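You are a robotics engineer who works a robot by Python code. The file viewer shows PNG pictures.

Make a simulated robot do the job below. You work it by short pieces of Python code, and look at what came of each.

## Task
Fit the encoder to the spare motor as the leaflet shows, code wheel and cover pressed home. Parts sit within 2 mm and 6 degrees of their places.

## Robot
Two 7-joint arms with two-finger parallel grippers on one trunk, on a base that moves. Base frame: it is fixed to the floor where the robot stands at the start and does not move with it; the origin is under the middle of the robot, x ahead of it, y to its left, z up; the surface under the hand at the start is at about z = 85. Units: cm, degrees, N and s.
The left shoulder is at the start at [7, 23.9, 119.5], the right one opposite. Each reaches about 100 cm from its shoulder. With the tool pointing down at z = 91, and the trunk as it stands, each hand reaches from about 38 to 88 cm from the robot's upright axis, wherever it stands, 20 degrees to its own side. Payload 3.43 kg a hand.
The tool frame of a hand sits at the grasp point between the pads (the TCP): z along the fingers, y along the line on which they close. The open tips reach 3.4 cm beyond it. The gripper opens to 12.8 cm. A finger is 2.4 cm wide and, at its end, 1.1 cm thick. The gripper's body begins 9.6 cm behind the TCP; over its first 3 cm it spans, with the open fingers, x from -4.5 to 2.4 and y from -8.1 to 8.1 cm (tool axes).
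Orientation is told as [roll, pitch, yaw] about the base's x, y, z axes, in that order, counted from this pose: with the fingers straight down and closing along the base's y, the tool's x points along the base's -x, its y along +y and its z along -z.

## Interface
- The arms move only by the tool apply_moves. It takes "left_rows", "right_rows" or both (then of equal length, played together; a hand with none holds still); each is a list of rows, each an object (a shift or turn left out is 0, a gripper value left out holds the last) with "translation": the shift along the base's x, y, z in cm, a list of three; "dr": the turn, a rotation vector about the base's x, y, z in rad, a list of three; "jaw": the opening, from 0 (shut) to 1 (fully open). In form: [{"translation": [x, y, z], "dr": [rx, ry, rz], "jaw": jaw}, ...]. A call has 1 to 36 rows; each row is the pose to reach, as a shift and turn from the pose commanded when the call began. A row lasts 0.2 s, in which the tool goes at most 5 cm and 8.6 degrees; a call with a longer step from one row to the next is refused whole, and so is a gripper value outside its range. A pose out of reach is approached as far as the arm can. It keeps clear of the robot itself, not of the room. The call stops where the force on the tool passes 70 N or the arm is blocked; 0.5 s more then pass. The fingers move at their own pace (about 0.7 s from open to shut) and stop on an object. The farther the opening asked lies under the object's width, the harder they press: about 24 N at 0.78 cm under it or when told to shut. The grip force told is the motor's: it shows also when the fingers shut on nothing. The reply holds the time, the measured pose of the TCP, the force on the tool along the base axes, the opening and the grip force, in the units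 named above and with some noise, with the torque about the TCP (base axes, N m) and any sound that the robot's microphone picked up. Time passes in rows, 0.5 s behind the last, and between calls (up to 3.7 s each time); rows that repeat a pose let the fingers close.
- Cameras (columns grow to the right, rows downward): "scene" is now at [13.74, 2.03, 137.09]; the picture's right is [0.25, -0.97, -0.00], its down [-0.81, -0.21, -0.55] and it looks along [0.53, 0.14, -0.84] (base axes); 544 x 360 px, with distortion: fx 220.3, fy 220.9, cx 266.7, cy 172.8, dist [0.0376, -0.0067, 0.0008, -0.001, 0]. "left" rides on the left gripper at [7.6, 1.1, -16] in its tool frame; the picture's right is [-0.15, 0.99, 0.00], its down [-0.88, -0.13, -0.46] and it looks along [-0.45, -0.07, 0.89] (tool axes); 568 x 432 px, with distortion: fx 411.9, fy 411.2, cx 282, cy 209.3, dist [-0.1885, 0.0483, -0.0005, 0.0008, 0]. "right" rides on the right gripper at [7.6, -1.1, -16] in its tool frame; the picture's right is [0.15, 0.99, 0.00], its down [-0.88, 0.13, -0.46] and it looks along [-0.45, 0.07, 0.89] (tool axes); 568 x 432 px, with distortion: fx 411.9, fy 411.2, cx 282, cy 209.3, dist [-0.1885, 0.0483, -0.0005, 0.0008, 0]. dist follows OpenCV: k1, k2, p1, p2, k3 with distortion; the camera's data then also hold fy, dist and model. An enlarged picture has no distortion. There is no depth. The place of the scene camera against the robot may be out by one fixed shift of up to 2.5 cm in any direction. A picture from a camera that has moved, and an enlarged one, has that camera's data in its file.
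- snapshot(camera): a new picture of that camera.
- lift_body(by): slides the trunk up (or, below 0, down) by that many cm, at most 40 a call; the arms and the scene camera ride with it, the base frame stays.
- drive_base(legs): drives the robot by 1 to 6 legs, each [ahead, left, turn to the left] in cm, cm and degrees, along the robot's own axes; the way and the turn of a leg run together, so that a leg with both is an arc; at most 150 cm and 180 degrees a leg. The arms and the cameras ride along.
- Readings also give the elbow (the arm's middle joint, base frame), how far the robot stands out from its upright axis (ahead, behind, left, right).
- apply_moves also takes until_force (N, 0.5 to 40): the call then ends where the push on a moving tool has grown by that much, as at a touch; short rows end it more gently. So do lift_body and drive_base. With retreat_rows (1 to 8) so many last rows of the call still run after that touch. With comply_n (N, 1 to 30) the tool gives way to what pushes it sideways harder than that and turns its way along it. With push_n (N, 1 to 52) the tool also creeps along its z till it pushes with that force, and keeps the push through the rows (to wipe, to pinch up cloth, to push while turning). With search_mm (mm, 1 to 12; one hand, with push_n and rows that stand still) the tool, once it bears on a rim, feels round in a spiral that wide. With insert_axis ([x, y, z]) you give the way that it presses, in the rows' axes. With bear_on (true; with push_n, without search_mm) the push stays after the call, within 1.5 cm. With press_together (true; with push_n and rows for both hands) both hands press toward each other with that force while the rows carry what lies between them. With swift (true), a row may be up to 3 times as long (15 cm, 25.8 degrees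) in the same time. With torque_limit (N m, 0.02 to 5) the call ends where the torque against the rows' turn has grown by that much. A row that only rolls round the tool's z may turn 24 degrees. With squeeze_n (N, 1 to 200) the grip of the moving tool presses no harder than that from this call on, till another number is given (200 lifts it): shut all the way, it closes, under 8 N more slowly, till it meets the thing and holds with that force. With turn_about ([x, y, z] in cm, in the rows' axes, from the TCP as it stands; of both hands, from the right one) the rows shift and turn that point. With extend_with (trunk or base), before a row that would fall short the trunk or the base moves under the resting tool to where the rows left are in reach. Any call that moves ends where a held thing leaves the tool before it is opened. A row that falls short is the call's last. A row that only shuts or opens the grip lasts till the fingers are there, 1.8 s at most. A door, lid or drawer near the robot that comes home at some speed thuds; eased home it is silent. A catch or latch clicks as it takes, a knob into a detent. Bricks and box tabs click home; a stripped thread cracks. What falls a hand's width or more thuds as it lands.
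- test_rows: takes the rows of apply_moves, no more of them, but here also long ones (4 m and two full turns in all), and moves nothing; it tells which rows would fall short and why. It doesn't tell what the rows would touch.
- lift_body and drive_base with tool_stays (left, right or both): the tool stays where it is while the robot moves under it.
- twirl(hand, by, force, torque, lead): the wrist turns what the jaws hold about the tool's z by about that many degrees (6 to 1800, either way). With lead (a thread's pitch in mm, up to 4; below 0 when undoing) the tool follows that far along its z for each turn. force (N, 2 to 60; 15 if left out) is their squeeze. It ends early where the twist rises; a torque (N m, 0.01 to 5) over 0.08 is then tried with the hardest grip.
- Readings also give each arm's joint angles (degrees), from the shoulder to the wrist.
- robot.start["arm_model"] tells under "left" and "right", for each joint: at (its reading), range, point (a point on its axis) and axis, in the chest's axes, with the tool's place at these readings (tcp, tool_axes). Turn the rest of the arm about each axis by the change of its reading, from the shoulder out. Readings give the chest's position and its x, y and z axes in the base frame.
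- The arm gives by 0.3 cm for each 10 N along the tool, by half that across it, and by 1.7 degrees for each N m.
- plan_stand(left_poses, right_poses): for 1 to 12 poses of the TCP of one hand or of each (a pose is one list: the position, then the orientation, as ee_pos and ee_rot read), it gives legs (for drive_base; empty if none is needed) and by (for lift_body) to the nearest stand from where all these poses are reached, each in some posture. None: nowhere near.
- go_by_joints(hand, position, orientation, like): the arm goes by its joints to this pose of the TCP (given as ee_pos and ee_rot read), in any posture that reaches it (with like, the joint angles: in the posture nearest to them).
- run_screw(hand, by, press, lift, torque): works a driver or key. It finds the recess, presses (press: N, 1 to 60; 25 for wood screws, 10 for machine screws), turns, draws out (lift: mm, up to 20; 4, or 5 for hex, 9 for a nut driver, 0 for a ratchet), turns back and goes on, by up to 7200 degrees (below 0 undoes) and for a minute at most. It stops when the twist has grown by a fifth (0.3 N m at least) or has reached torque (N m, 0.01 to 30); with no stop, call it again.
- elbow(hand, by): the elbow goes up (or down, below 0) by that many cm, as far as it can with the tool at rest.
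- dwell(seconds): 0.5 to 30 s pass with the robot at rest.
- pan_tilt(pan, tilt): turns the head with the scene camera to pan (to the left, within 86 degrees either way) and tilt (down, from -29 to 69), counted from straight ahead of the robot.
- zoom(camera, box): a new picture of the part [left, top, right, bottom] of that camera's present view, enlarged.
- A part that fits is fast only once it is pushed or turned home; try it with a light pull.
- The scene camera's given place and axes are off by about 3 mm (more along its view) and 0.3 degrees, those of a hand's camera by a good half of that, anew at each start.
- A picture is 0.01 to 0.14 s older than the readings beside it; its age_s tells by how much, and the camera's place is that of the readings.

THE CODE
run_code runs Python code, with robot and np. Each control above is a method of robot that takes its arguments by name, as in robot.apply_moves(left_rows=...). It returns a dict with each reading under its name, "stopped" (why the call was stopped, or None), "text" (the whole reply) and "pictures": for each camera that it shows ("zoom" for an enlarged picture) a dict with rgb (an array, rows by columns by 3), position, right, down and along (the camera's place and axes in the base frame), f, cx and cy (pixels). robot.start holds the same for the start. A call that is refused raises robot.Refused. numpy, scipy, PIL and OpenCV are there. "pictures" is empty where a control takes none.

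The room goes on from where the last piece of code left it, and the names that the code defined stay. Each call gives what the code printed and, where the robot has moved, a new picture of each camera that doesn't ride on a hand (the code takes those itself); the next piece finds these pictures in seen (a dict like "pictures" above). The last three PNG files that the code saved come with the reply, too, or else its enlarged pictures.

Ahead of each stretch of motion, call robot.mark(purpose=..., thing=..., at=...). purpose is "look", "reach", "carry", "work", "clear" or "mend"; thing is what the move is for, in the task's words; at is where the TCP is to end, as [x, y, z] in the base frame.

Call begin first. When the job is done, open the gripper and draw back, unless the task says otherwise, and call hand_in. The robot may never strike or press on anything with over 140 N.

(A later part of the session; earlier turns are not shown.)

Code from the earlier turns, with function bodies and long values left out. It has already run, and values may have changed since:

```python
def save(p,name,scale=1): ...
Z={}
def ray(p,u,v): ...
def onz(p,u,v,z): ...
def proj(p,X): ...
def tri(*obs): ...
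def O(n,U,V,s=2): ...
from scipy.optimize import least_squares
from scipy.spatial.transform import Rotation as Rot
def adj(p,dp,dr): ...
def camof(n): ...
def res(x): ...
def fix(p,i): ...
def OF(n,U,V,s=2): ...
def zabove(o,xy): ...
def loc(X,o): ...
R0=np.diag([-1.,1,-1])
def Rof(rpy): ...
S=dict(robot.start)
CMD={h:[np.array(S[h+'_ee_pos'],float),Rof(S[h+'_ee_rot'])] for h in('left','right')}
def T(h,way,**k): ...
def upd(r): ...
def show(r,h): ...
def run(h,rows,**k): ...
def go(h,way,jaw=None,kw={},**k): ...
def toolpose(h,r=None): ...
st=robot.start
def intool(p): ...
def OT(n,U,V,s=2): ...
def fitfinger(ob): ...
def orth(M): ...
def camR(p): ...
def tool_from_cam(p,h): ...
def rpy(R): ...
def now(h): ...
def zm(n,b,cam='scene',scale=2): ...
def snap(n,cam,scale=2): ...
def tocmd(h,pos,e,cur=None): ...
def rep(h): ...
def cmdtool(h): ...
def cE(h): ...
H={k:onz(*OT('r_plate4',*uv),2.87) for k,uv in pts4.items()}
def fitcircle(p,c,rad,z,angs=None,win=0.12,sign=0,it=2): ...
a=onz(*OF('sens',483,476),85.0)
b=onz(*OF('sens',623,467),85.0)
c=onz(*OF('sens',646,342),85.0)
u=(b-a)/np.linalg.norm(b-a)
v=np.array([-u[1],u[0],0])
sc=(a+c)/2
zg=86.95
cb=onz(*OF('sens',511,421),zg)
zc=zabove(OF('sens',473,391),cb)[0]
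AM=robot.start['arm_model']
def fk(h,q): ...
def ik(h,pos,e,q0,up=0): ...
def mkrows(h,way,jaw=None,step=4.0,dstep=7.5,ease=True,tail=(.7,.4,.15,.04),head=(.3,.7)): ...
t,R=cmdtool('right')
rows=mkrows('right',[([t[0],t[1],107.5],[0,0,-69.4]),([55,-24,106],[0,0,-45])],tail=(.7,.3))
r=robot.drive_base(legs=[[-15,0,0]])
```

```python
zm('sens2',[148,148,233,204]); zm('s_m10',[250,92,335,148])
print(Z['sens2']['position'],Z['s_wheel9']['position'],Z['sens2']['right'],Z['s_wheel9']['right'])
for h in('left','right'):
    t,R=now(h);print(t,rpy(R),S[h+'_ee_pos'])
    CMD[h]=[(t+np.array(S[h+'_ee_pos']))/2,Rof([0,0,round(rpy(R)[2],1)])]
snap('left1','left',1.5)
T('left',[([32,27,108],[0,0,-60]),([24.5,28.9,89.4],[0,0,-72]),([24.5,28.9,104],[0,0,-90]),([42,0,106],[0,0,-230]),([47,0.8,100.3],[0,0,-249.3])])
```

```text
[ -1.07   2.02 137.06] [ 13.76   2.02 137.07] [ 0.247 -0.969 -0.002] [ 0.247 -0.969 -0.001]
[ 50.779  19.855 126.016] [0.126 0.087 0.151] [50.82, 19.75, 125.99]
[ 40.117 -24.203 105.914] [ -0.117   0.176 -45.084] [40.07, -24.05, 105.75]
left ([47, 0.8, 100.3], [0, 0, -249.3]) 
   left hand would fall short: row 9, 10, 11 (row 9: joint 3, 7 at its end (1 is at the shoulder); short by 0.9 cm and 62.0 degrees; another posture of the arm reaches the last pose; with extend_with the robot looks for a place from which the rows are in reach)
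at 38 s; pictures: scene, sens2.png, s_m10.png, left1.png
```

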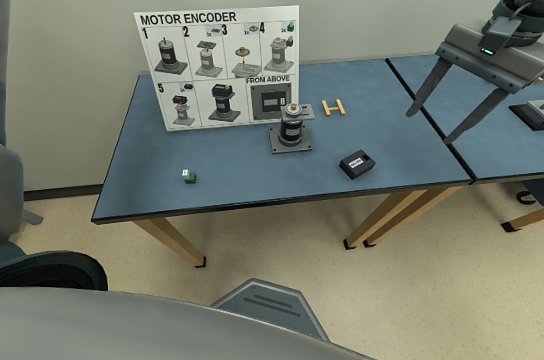

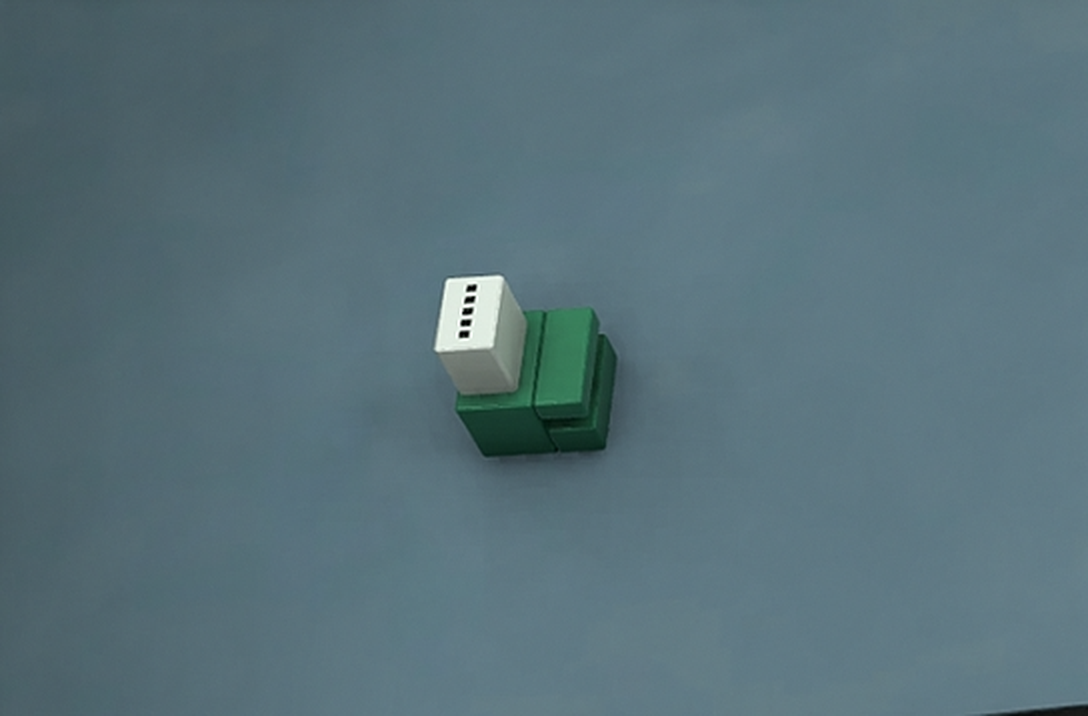

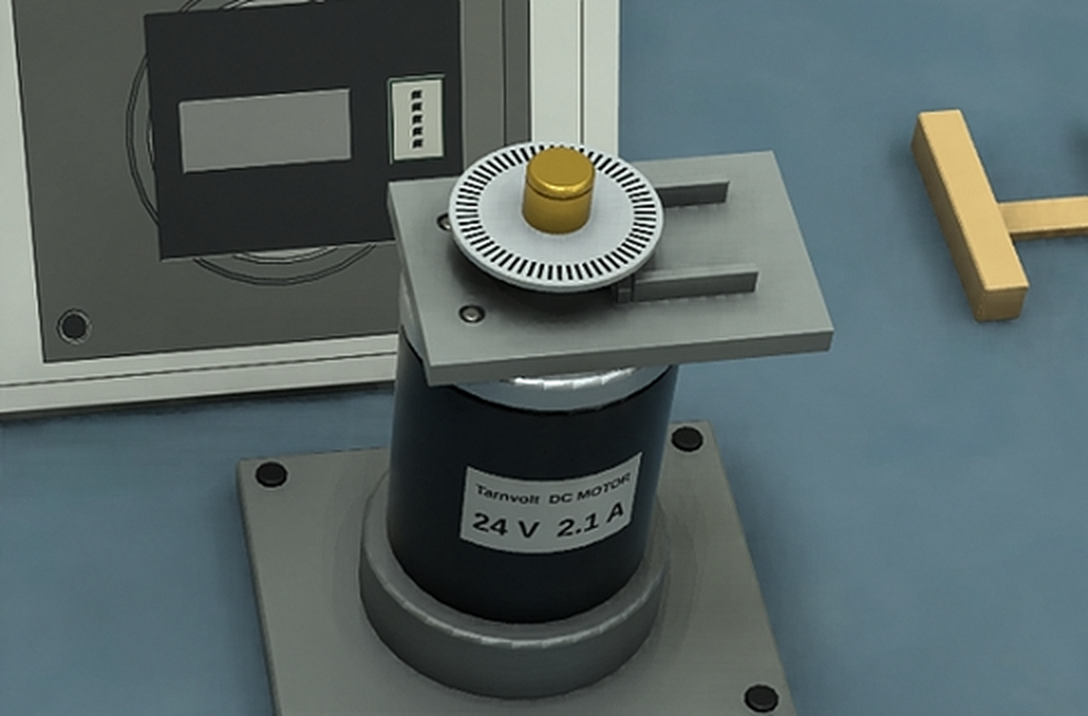

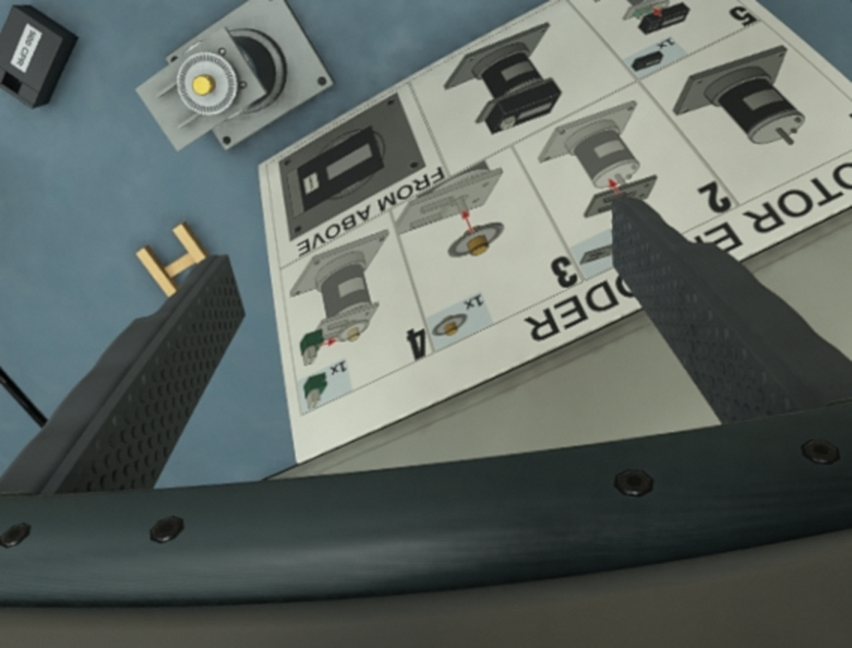

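```python
def ik(h,pos,e,q0):
    ch=np.array([-14.33,-0.05,119.52]);Rc=np.array(S['chest axes']).T
    Rt=Rof(e).as_matrix()@R0
    def f(q):
        p,R,_=fk(h,q);return np.r_[Rc@p+ch-pos,30*Rot.from_matrix(Rc@R@Rt.T).as_rotvec(),0.002*(q-q0)]
    s=least_squares(f,q0);return s.x,Rc@fk(h,s.x)[2][3]+ch
for y0_,y1_ in[(-72,-249.3),(108,-69.3),(18,-159.3)]:
    q=np.array(S['left_joint angles'],float);print(y0_,y1_)
    W=[([50.8,19.7,126],0),([24.5,28.9,89.4],y0_),([24.5,28.9,104],y0_),([47,0.8,100.3],y1_)]
    for (p0,y0),(p1,y1) in zip(W[:-1],W[1:]):
        for s_ in np.linspace(0,1,15)[1:]: q,el=ik('left',np.array(p0)*(1-s_)+np.array(p1)*s_,[0,0,y0*(1-s_)+y1*s_],q)
        print(p1,y1,np.round(q),el)
def T2(h,way):
    r=robot.test_rows(**{h+'_rows':mkrows(h,way,step=6,dstep=12,ease=False)}); print(h,way[-1],'\n  ',r['text'])
T2('left',[([32,27,108],[0,0,90]),([24.5,28.9,89.4],[0,0,108]),([24.5,28.9,104],[0,0,100]),([42,0,106],[0,0,-55]),([47,0.8,100.3],[0,0,-69.3])])
T2('left',[([32,27,108],[0,0,-60]),([24.5,28.9,89.4],[0,0,-72]),([24.5,28.9,104],[0,0,-80]),([42,0,106],[0,0,-235]),([47,0.8,100.3],[0,0,-249.3])])
T2('left',[([32,27,108],[0,0,15]),([24.5,28.9,89.4],[0,0,18]),([24.5,28.9,104],[0,0,10]),([42,0,106],[0,0,-145]),([47,0.8,100.3],[0,0,-159.3])])
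```

```text
-72 -249.3
[24.5, 28.9, 89.4] -72 [ 76.  64. -87. 140.  79. -89.   4.] [ 13.524  60.859 114.491]
[24.5, 28.9, 104] -72 [ 93.  63. -77. 140. 103. -99.   6.] [ 14.419  60.621 121.58 ]
[47, 0.8, 100.3] -249.3 [  89.   15.  -81.   89.   88.  -98. -176.] [ 34.39   31.794 119.055]
108 -69.3
[24.5, 28.9, 89.4] 108 [ 84.  63. -96. 140.  79. -85. 185.] [ 14.017  60.816 116.819]
[24.5, 28.9, 104] 108 [101.  63. -86. 140. 103. -95. 185.] [ 13.834  60.77  123.901]
[47, 0.8, 100.3] -69.3 [ 92.  15. -86.  89.  91. -95.   4.] [ 34.325  32.025 121.   ]
18 -159.3
[24.5, 28.9, 89.4] 18 [ 80.  64. -92. 140.  79. -87.  95.] [ 13.748  60.863 115.589]
[24.5, 28.9, 104] 18 [ 97.  63. -81. 140. 103. -97.  95.] [ 14.134  60.715 122.678]
[47, 0.8, 100.3] -159.3 [ 90.  15. -83.  89.  90. -97. -86.] [ 34.368  31.916 119.966]
left ([47, 0.8, 100.3], [0, 0, -69.3]) 
   left hand would fall short: row 10, 11 (row 10: joint 3, 7 at its end (1 is at the shoulder); short by 4.0 cm and 4.0 degrees; another posture of the arm reaches the last pose; with extend_with the robot looks for a place from which the rows are in reach)
left ([47, 0.8, 100.3], [0, 0, -249.3]) 
   left hand would fall short: row 19, 20, 21, 22, 23 (row 19: joint 3, 7 at its end (1 is at the shoulder); short by 0.3 cm and 48.0 degrees; another posture of the arm reaches the last pose; with extend_with the robot looks for a place from which the rows are in reach)
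left ([47, 0.8, 100.3], [0, 0, -159.3]) 
   every row is in reach
at 38 s; pictures: scene
```

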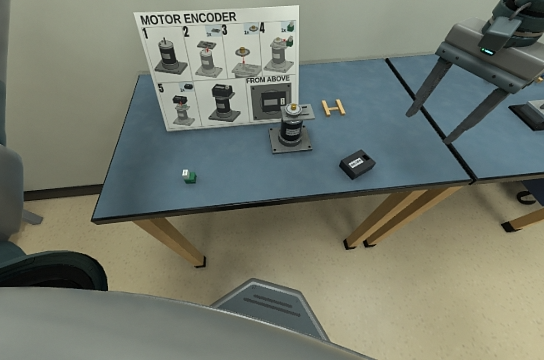

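```python
print(tri(OF('sens',446.5,341),OF('sens2',467.5,311.5)))
for uv in[(485,457),(606,449),(618,353)]: print(onz(*OF('sens2',*uv),85.0))
cp=np.array([24.56,28.93,0])
robot.mark(purpose='reach',thing='sensor module',at=[24.56,28.93,90.4])
r=go('left',[([29,27.3,104],[0,0,15]),([cp[0],cp[1],94],[0,0,17.7])],jaw=0.25)
rep('left')
zm('l_sens1',[205,100,365,222],'left'); zm('l_tipA1',[200,140,295,212],'left'); zm('l_tipB1',[290,130,385,202],'left')
```

```text
(array([24.559, 29.002, 88.571]), [0.01, 0.01])
[23.166 29.138 85.   ]
[23.971 26.745 85.   ]
[26.266 27.49  85.   ]
t 42.3 stopped None | left [24.27, 28.86, 94.26] [0.2, 0.0, 17.3] F [0.2, -0.3, 0.4] T [0.01, -0.05, 0.03] gap 3.23 grip 0.1 J [96.8, 63.7, -101.0, 142.2, 87.8, -84.8, 95.6]
   left joints allow a turn about the tool's z of: [260.0, -70.0]
now left [24.228 28.936 94.172] [ 0.165 -0.039 17.37 ] cmd [24.56 28.93 94.  ] [ 0.   0.  17.7]
at 42 s; pictures: scene, l_sens1.png, l_tipA1.png, l_tipB1.png
```

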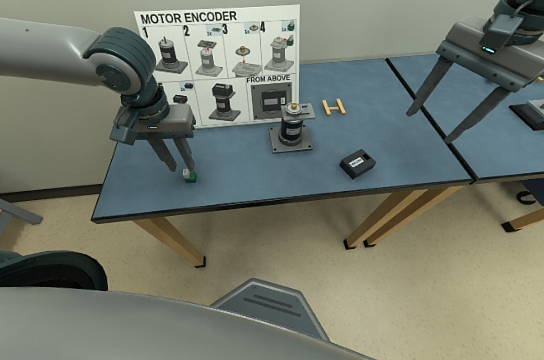

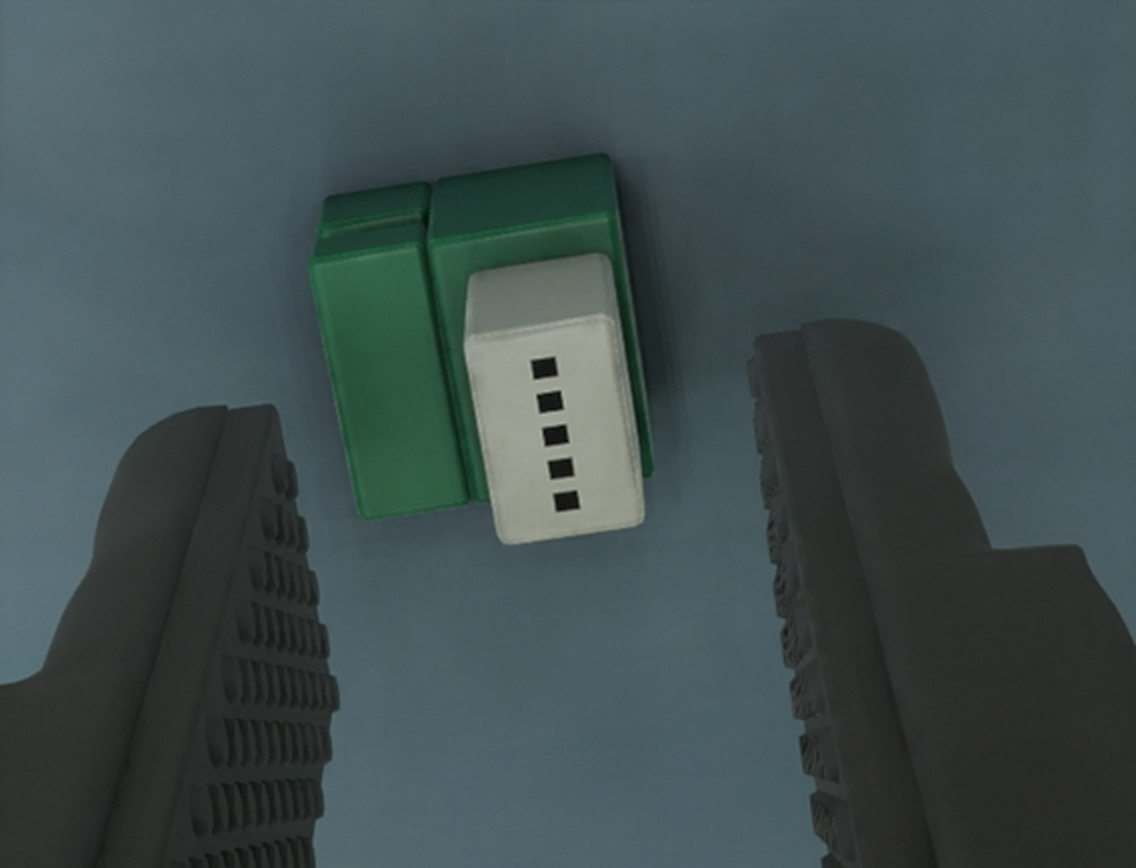

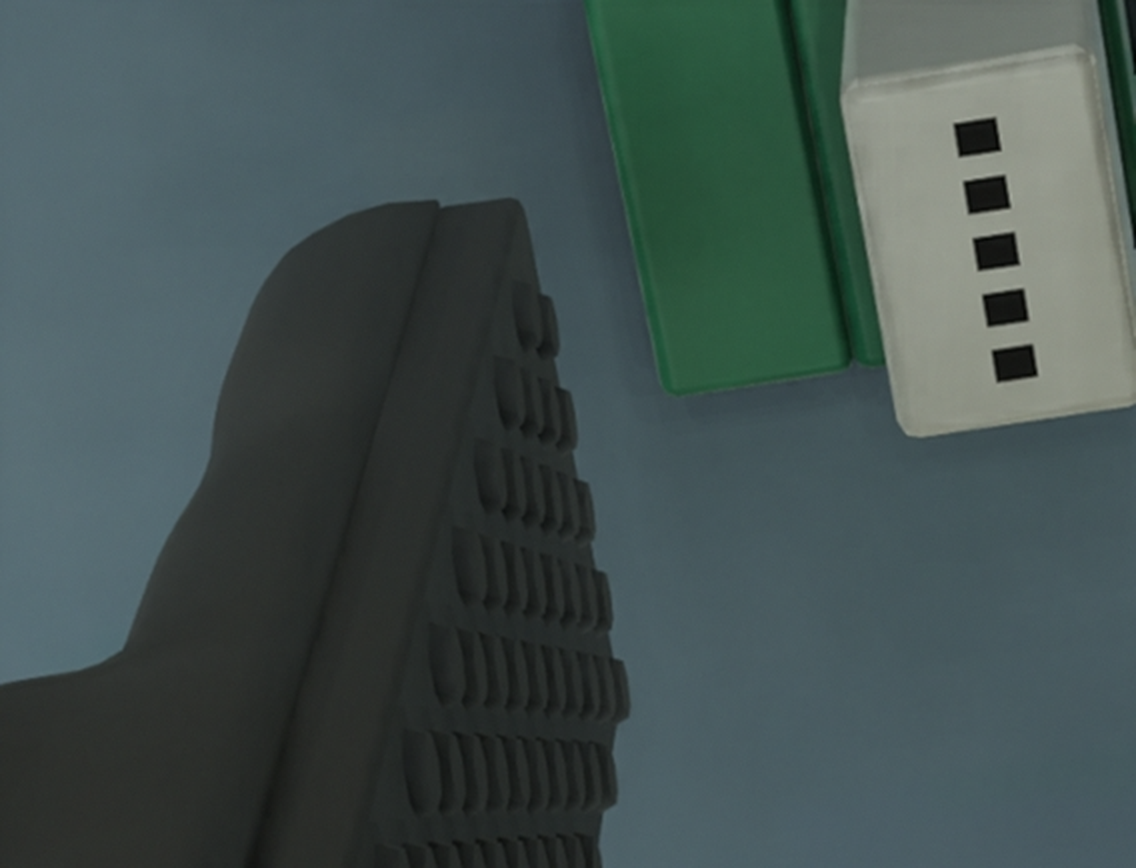

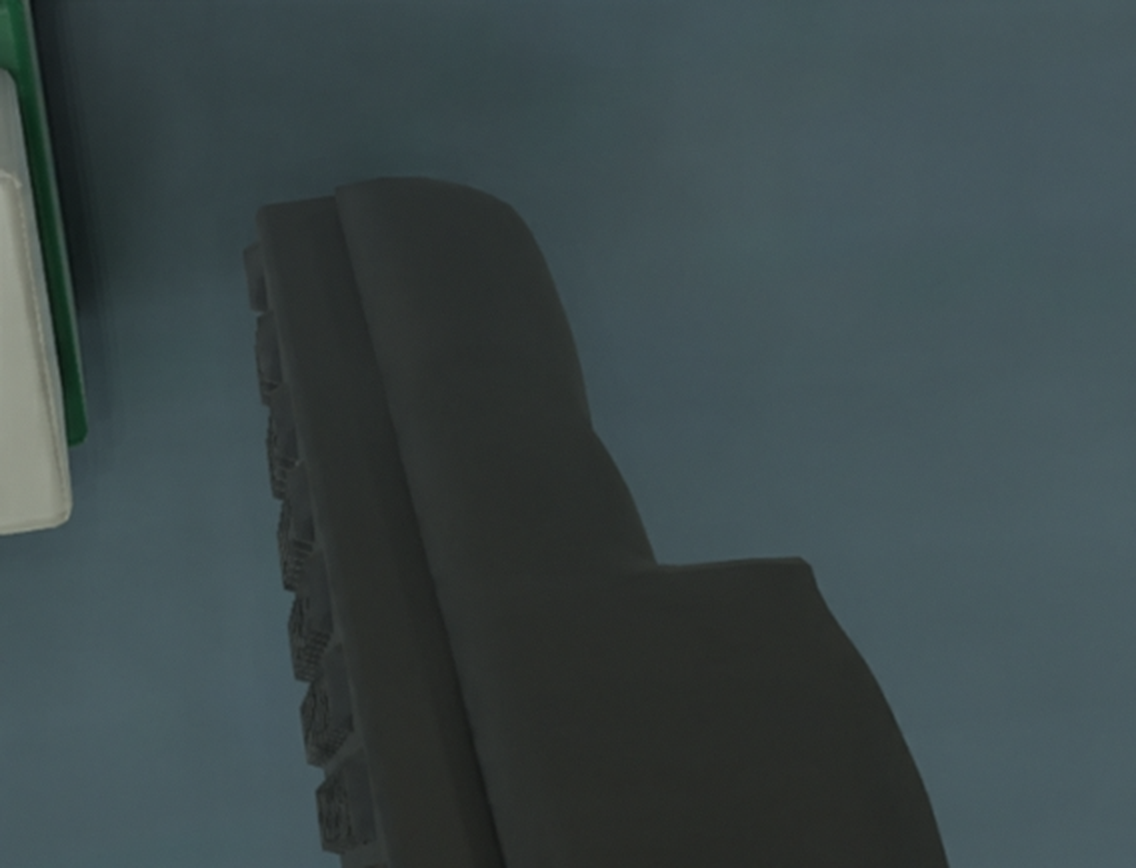

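```python
for n in('l_tipA0','l_tipB0'): print(Z[n]['gap'])
fitfinger([('l_tipA0',560,202,-1),('l_tipB0',402,244,1),('l_tipA1',440,204,-1),('l_tipB1',335,193,1)])
print('far corner',onz(*OT('l_tipA0',776,658),3.4),'near',onz(*OT('l_tipA0',636,194),3.4))
t,R=now('left')
for z in(5.4,5.5,5.6,5.7):
    print(z,'plug',onz(*OT('l_sens1',555.5,435.5),z),'row',onz(*OT('l_sens1',544,368),z)-onz(*OT('l_sens1',566.5,501),z))
zt=5.6
for nm,uv,dz in[('gt_fn',(308,263),1.7),('gt_bn',(615,214),1.7),('gt_ff',(360,522),1.7),('gt_bf',(654,476),1.7),('gb_fn',(324,195),3.57),('gb_bn',(611,152),3.57),('c1',(463,338),0),('c2',(613,313),0),('c3',(646,526),0),('c4',(499,546),0)]:
    print(nm,onz(*OT('l_sens1',*uv),zt+dz))
print(tri(OF('sens',446.5,341),OF('sens2',467.5,311.5),O('l_sens1',555.5,435.5)))
```

```text
12.82
12.82
x,z,delta,yoff [ 1.071  3.325  0.431 -0.11 ] [ 0.4  2.2 -0.3 -2.8  0.1  1.5 -0.2 -0.8]
far corner [-1.331 -6.661  3.4  ] near [ 1.054 -6.628  3.4  ]
5.4 plug [-0.228  0.011  5.4  ] row [ 1.127 -0.013  0.   ]
5.5 plug [-0.265  0.006  5.5  ] row [ 1.132 -0.013  0.   ]
5.6 plug [-0.301  0.001  5.6  ] row [ 1.138 -0.013  0.   ]
5.7 plug [-0.338 -0.004  5.7  ] row [ 1.143 -0.013  0.   ]
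gt_fn [ 0.894 -1.909  7.3  ]
gt_bn [0.928 0.688 7.3  ]
gt_ff [-1.461 -1.892  7.3  ]
gt_bf [-1.417  0.704  7.3  ]
gb_fn [ 0.95  -1.893  9.17 ]
gb_bn [0.954 0.697 9.17 ]
c1 [ 0.608 -0.599  5.6  ]
c2 [0.635 0.594 5.6  ]
c3 [-1.178  0.612  5.6  ]
c4 [-1.174 -0.593  5.6  ]
(array([24.57 , 29.043, 88.503]), [0.011, 0.026, 0.028])
at 42 s; pictures: none, as the robot has not moved
```

```python
t,R=cmdtool('left')
tg=t+R@np.array([-0.17,0.11,0]);tg[2]=90.28
robot.mark(purpose='reach',thing='sensor module',at=[float(x) for x in tg])
r=go('left',[(tg,[0,0,18.0])],jaw=0.2,step=1.3,kw=dict(until_force=4),head=(.6,),tail=(.6,.25,.06))
if r['stopped'] is None:
    r=run('left',[{'jaw':0.0}])
rep('left')
zm('l_sens2',[205,120,365,242],'left'); zm('s_sens3',[148,148,233,204])
```

```text
t 44.3 stopped None | left [24.41, 29.04, 90.5] [0.2, 0.2, 17.8] F [0.2, 0.0, 0.5] T [0.01, 0.0, 0.03] gap 2.56 grip 0.1 J [95.1, 63.2, -106.1, 141.2, 82.3, -81.2, 96.1]
   left joints allow a turn about the tool's z of: [270.0, -70.0]
t 44.8 stopped None | left [24.4, 29.05, 90.5] [0.2, 0.3, 17.8] F [0.2, -0.4, 0.1] T [0.03, -0.02, 0.01] gap 1.1 grip 23.8 J [95.1, 63.2, -106.1, 141.2, 82.4, -81.1, 96.0]
   left joints allow a turn about the tool's z of: [270.0, -70.0]
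now left [24.326 29.096 90.626] [ 0.302  0.214 17.936] cmd [24.689 29.086 90.28 ] [ 0.  0. 18.]
at 45 s; pictures: scene, l_sens2.png, s_sens3.png
```

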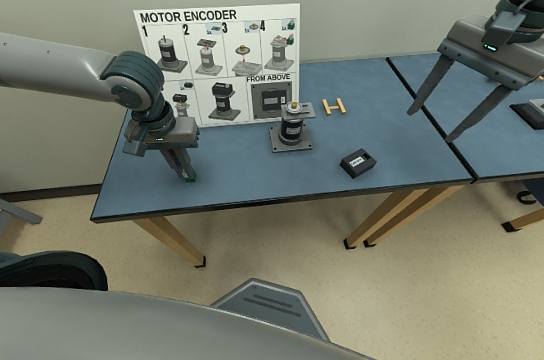

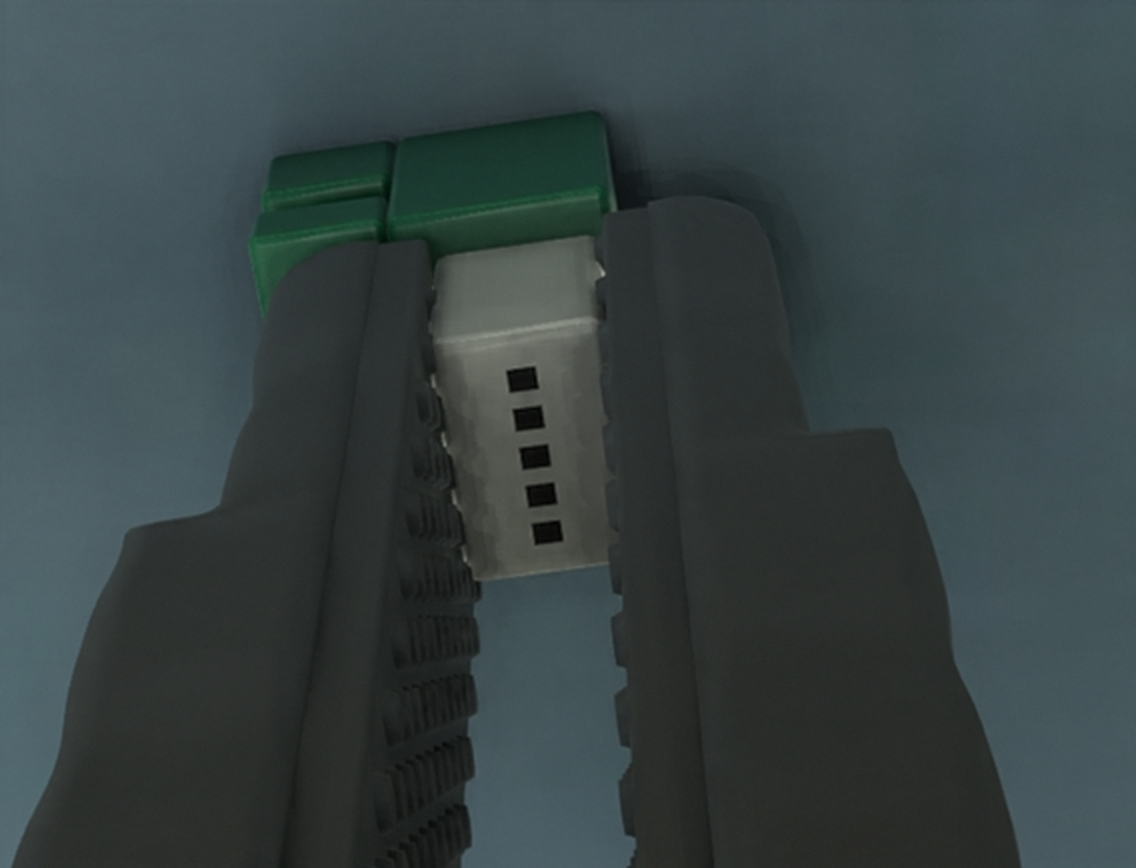

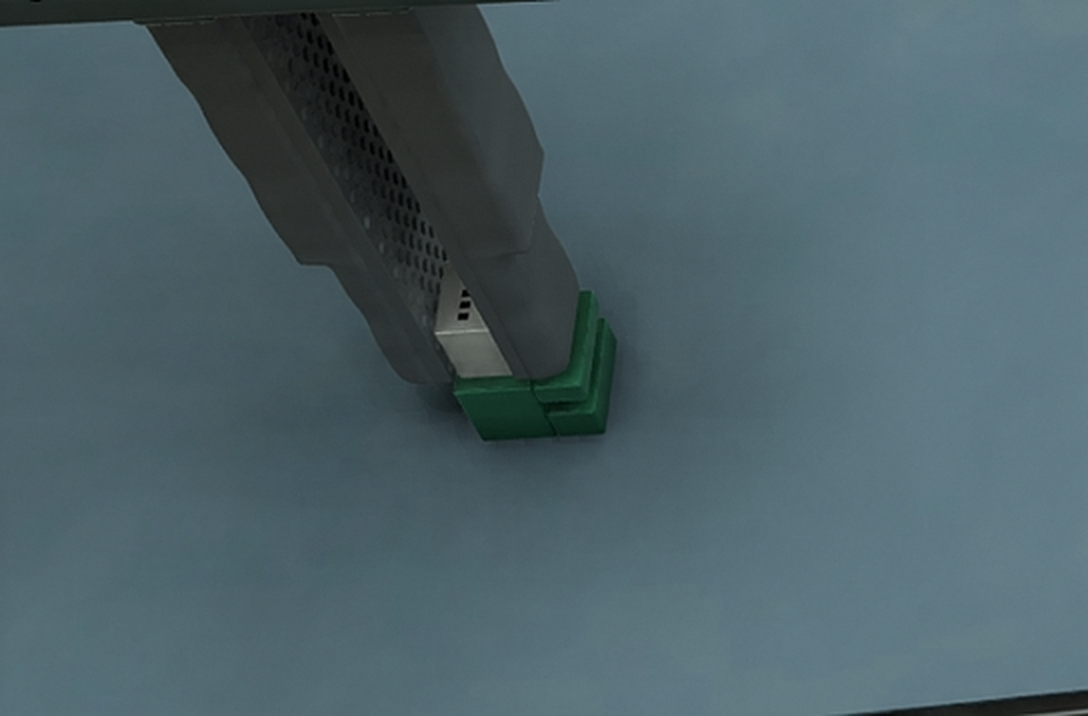

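```python
for z in(1.85,1.95,2.05):
    print(z,'plug',onz(*OT('l_sens2',535,456.5),z),'row',onz(*OT('l_sens2',522.5,379.5),z)-onz(*OT('l_sens2',547.5,532),z))
zt=1.95
for nm,uv,dz in[('gt_fn',(248,238),1.7),('gt_bn',(607,185),1.7),('gb_fn',(271,156),3.55),('gb_bn',(603,109),3.55)]:
    print(nm,onz(*OT('l_sens2',*uv),zt+dz))
# rails on the plate, from the right camera's earlier picture
for nm,uv in dict(stop_top_in_N=(409,604),stop_top_in_F=(662,638),stop_top_out_N=(411,584),railN_in0=(430,615),railN_in1=(406,806),railN_out1=(385,803),railF_in0=(638,643),railF_in1=(603,829),railF_out1=(624,833)).items():
    print(nm,onz(*OT('r_plate4',*uv),2.87-0.48)-H['pl_hole'])
eL=np.array([np.cos(np.radians(-69.3)),np.sin(np.radians(-69.3)),0]);eA=np.array([-eL[1],eL[0],0])
SH=np.array([45.31,5.08,0])
t,R=cmdtool('left')
e=[0,0,-159.3];Rt=Rof(e).as_matrix()@R0
tg=SH+eL*4.95-Rt@np.array([-0.15,-0.11,0])+[0.15,0,0];tg[2]=102.6
way=[([t[0],t[1],96],[0,0,18]),([t[0]+4,t[1]-6,106],[0,0,-20]),([tg[0]-3,tg[1]+0.3,106.5],[0,0,-150]),(tg,e)]
rows=mkrows('left',way,dstep=8.2);print(len(rows),tg)
print(robot.test_rows(left_rows=rows)['text'])
```

```text
1.85 plug [-0.072 -0.12   1.85 ] row [1.133 0.001 0.   ]
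1.95 plug [-0.115 -0.127  1.95 ] row [1.139 0.001 0.   ]
2.05 plug [-0.158 -0.134  2.05 ] row [1.146 0.001 0.   ]
gt_fn [ 1.144 -2.021  3.65 ]
gt_bn [1.153 0.577 3.65 ]
gb_fn [ 1.162 -2.009  5.5  ]
gb_bn [1.152 0.581 5.5  ]
stop_top_in_N [-1.349 -1.478 -0.48 ]
stop_top_in_F [-1.341  1.517 -0.48 ]
stop_top_out_N [-1.097 -1.484 -0.48 ]
railN_in0 [-1.451 -1.22  -0.48 ]
railN_in1 [-4.04  -1.208 -0.48 ]
railN_out1 [-4.036 -1.469 -0.48 ]
railF_in0 [-1.445  1.249 -0.48 ]
railF_in1 [-4.005  1.259 -0.48 ]
railF_out1 [-4.024  1.528 -0.48 ]
27 [ 47.389   0.4   102.6  ]
every row is in reach
at 45 s; pictures: scene
```

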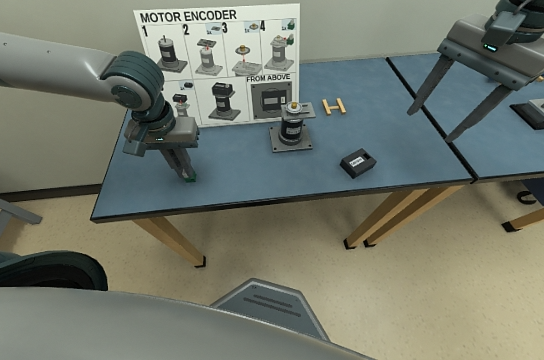

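```python
fin=SH+eL*3.3
robot.mark(purpose='carry',thing='sensor module',at=[float(fin[0]),float(fin[1]),101.5])
r=run('left',rows)
rep('left')
zm('l_sens3',[150,70,390,252],'left'); zm('s_sens4',[252,80,337,136])
```

```text
t 51.4 stopped None | left [47.2, 0.31, 102.77] [0.1, 0.2, -159.5] F [0.3, 0.1, 0.3] T [-0.06, -0.03, -0.03] gap 1.1 grip 23.6 J [96.3, 14.9, -87.2, 88.3, 95.6, -94.5, -85.8]
   left joints allow a turn about the tool's z of: [80.0, -260.0]
now left [ 47.168   0.346 102.728] [  -0.065    0.101 -159.423] cmd [ 47.389   0.4   102.6  ] [   0.     0.  -159.3]
at 51 s; pictures: scene, l_sens3.png, s_sens4.png
```

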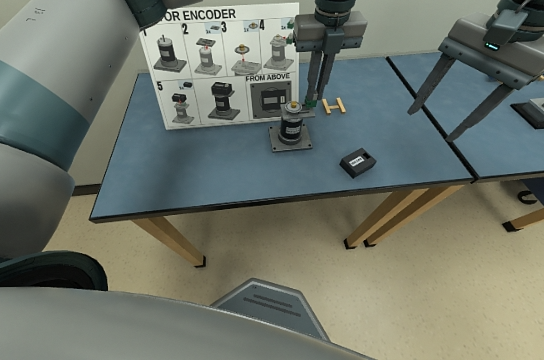

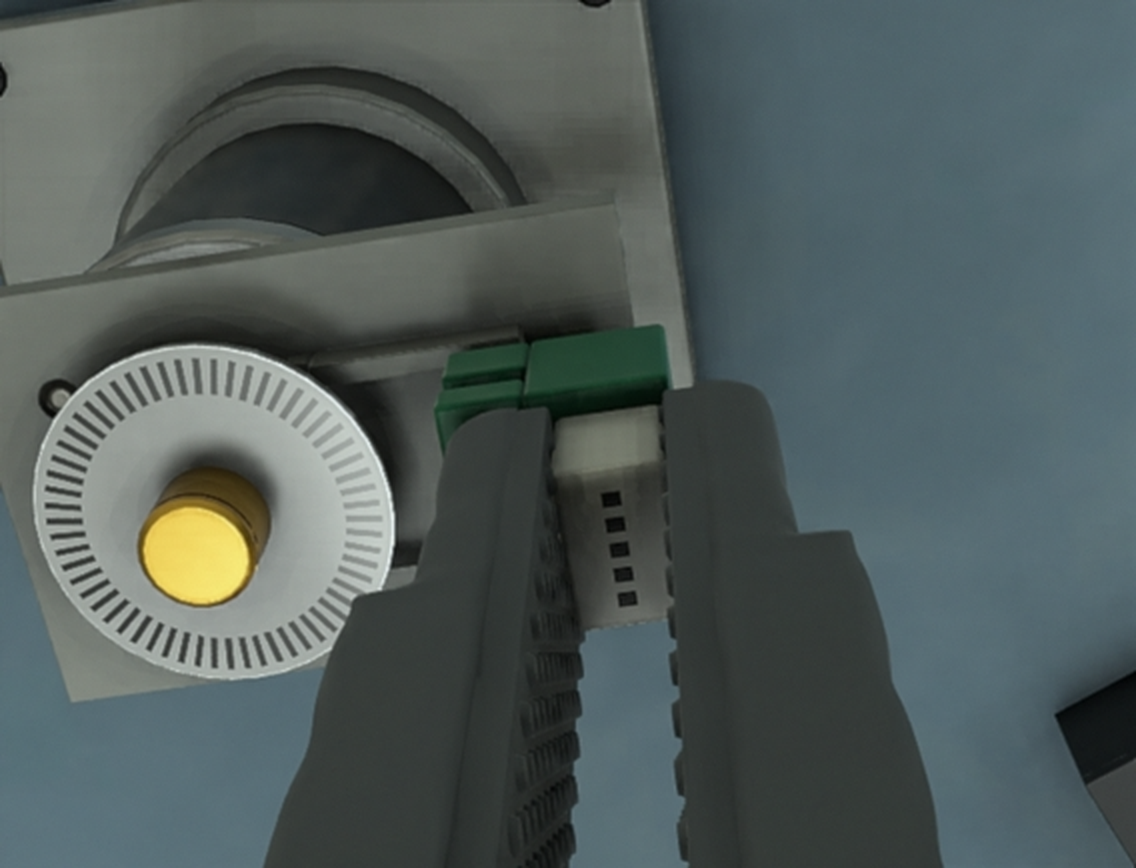

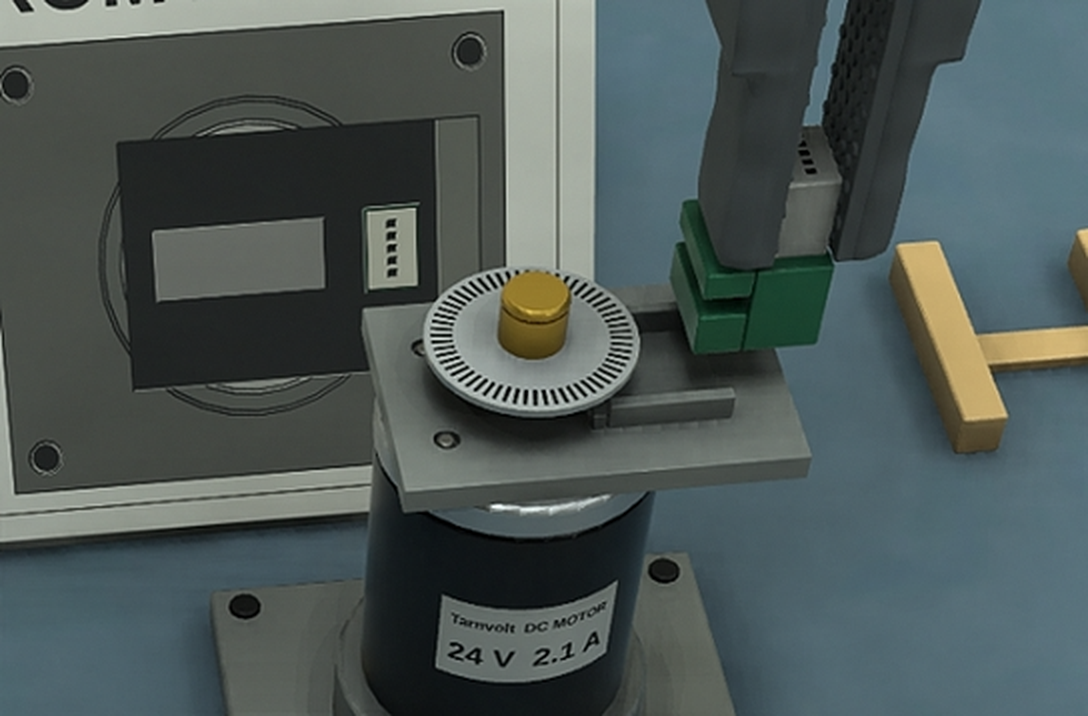

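```python
zm('l_sens4',[205,105,305,181],'left')
p=intool(Z['l_sens3'])
for z in(5.3,5.45,5.6,5.75):
    c0=onz(*OT('l_sens3',215,510),z)
    print(z,fitcircle(p,c0[:2],2.19,z,angs=np.r_[np.arange(-170,110,3)],sign=-1,win=.12),'hub',onz(*OT('l_sens3',197,550),z-1.09))
for z in(6.6,6.75,6.9):
    A=onz(*OT('l_sens3',72,702),z);B=onz(*OT('l_sens3',615,204),z);C=onz(*OT('l_sens3',0,297),z);D=onz(*OT('l_sens3',330,250),z)
    print(z,A,B,C,D,np.linalg.norm(A-B),np.hypot(8.31,5.53))
print('scene')
def sl(X): d=X-SH; return np.array([d@eL,d@eA,X[2]])
for nm,uv,z in[('plNL',(403,493),96.0),('plNR',(810,458),96.0),('plFL',(362,310),96.0),('pin',(446,439),96.0),('rail',(734,399),96.48),('railb',(734,416),96.0)]:
    print(nm,sl(onz(*OF('s_sens4',*uv),z)))
for z in(97.1,97.2,97.3,97.4): print(z,sl(onz(*OF('s_sens4',693,354),z)),sl(onz(*OF('s_sens4',821,344),z)),sl(onz(*OF('s_sens4',670,279),z)))
```

```text
5.3 (array([-0.416, -5.212]), np.float64(2.2114090066693852), np.float64(0.003384384567473697)) hub [-0.36  -5.187  4.21 ]
5.45 (array([-0.473, -5.257]), np.float64(2.2272109179507416), np.float64(0.003479120796929136)) hub [-0.42  -5.233  4.36 ]
5.6 (array([-0.529, -5.302]), np.float64(2.2426353502537135), np.float64(0.0034768673980309917)) hub [-0.479 -5.28   4.51 ]
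5.75 (array([-0.585, -5.346]), np.float64(2.2581854128186123), np.float64(0.0035620726197092)) hub [-0.538 -5.327  4.66 ]
6.6 [-3.252 -8.19   6.6  ] [2.363 0.18  6.6  ] [ 2.356 -7.475  6.6  ] [ 2.325 -3.332  6.6  ] 10.079045477802714 9.98183349891191
6.75 [-3.324 -8.251  6.75 ] [2.329 0.174 6.75 ] [ 2.322 -7.532  6.75 ] [ 2.29  -3.361  6.75 ] 10.145941797345653 9.98183349891191
6.9 [-3.396 -8.313  6.9  ] [2.294 0.168 6.9  ] [ 2.287 -7.589  6.9  ] [ 2.255 -3.391  6.9  ] 10.212838116888591 9.98183349891191
scene
plNL [-3.01  -2.797 96.   ]
plNR [ 5.377 -2.738 96.   ]
plFL [-3.007  2.774 96.   ]
pin [-1.889 -1.341 96.   ]
rail [ 4.029 -1.367 96.48 ]
railb [ 4.115 -1.34  96.   ]
97.1 [ 3.238 -0.639 97.1  ] [ 5.903 -0.64  97.1  ] [ 3.255  1.69  97.1  ]
97.2 [ 3.199 -0.753 97.2  ] [ 5.856 -0.754 97.2  ] [ 3.215  1.57  97.2  ]
97.3 [ 3.159 -0.867 97.3  ] [ 5.809 -0.868 97.3  ] [ 3.175  1.45  97.3  ]
97.4 [ 3.119 -0.981 97.4  ] [ 5.762 -0.982 97.4  ] [ 3.135  1.33  97.4  ]
at 51 s; pictures: l_sens4.png
```

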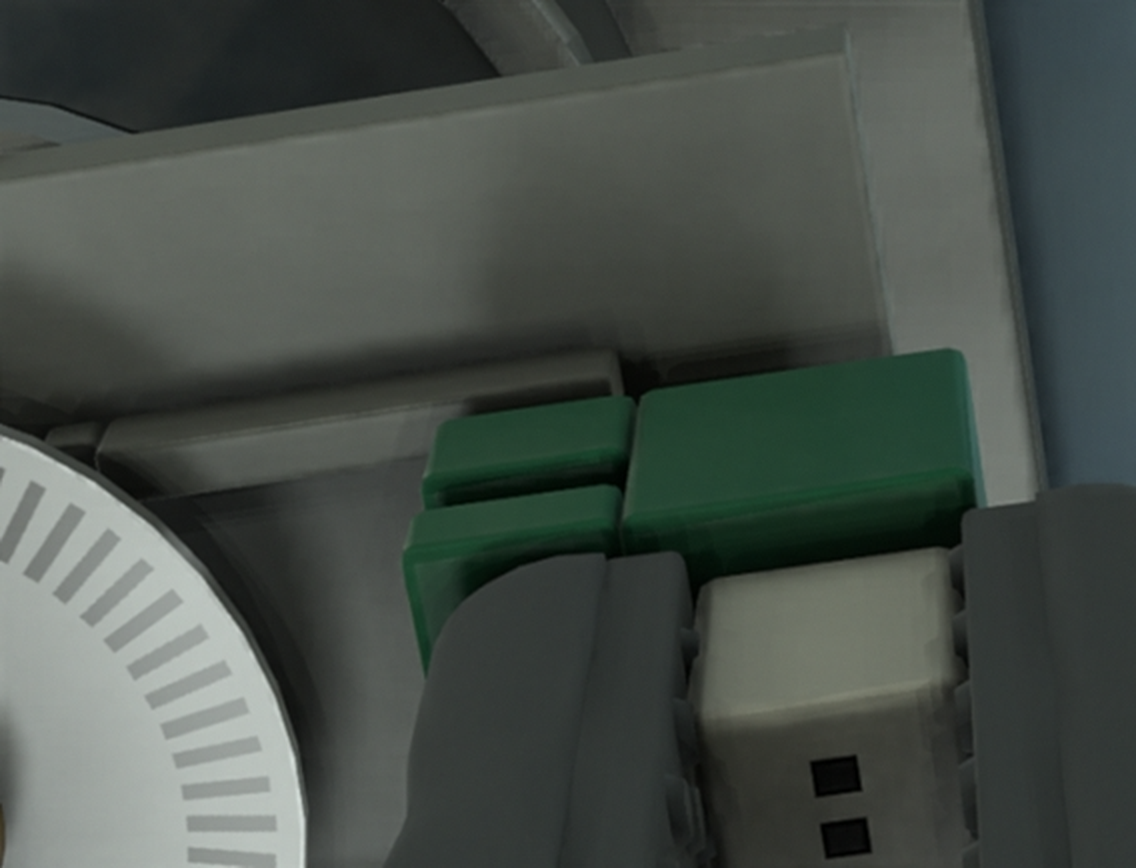

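```python
t,R=cmdtool('left')
tg=t+R@np.array([-0.41,-0.5,0.55])
r=go('left',[(tg,[0,0,-159.3])],kw=dict(until_force=3),head=(.5,),tail=(.5,.2,.03),step=1.0)
rep('left')
zm('l_sens5',[150,70,390,252],'left');zm('l_sens6',[205,105,305,181],'left'); zm('s_sens5',[252,80,337,136])
```

```text
t 52.3 stopped None | left [46.63, 0.62, 102.15] [0.1, 0.2, -159.6] F [0.0, -0.1, -0.6] T [0.03, 0.0, 0.02] gap 1.1 grip 24.5 J [95.9, 15.5, -87.3, 89.8, 95.3, -94.2, -84.9]
   left joints allow a turn about the tool's z of: [80.0, -260.0]
now left [ 46.676   0.618 102.276] [  -0.125    0.198 -159.478] cmd [ 46.829   0.722 102.05 ] [   0.     0.  -159.3]
at 52 s; pictures: scene, l_sens5.png, l_sens6.png, s_sens5.png
```

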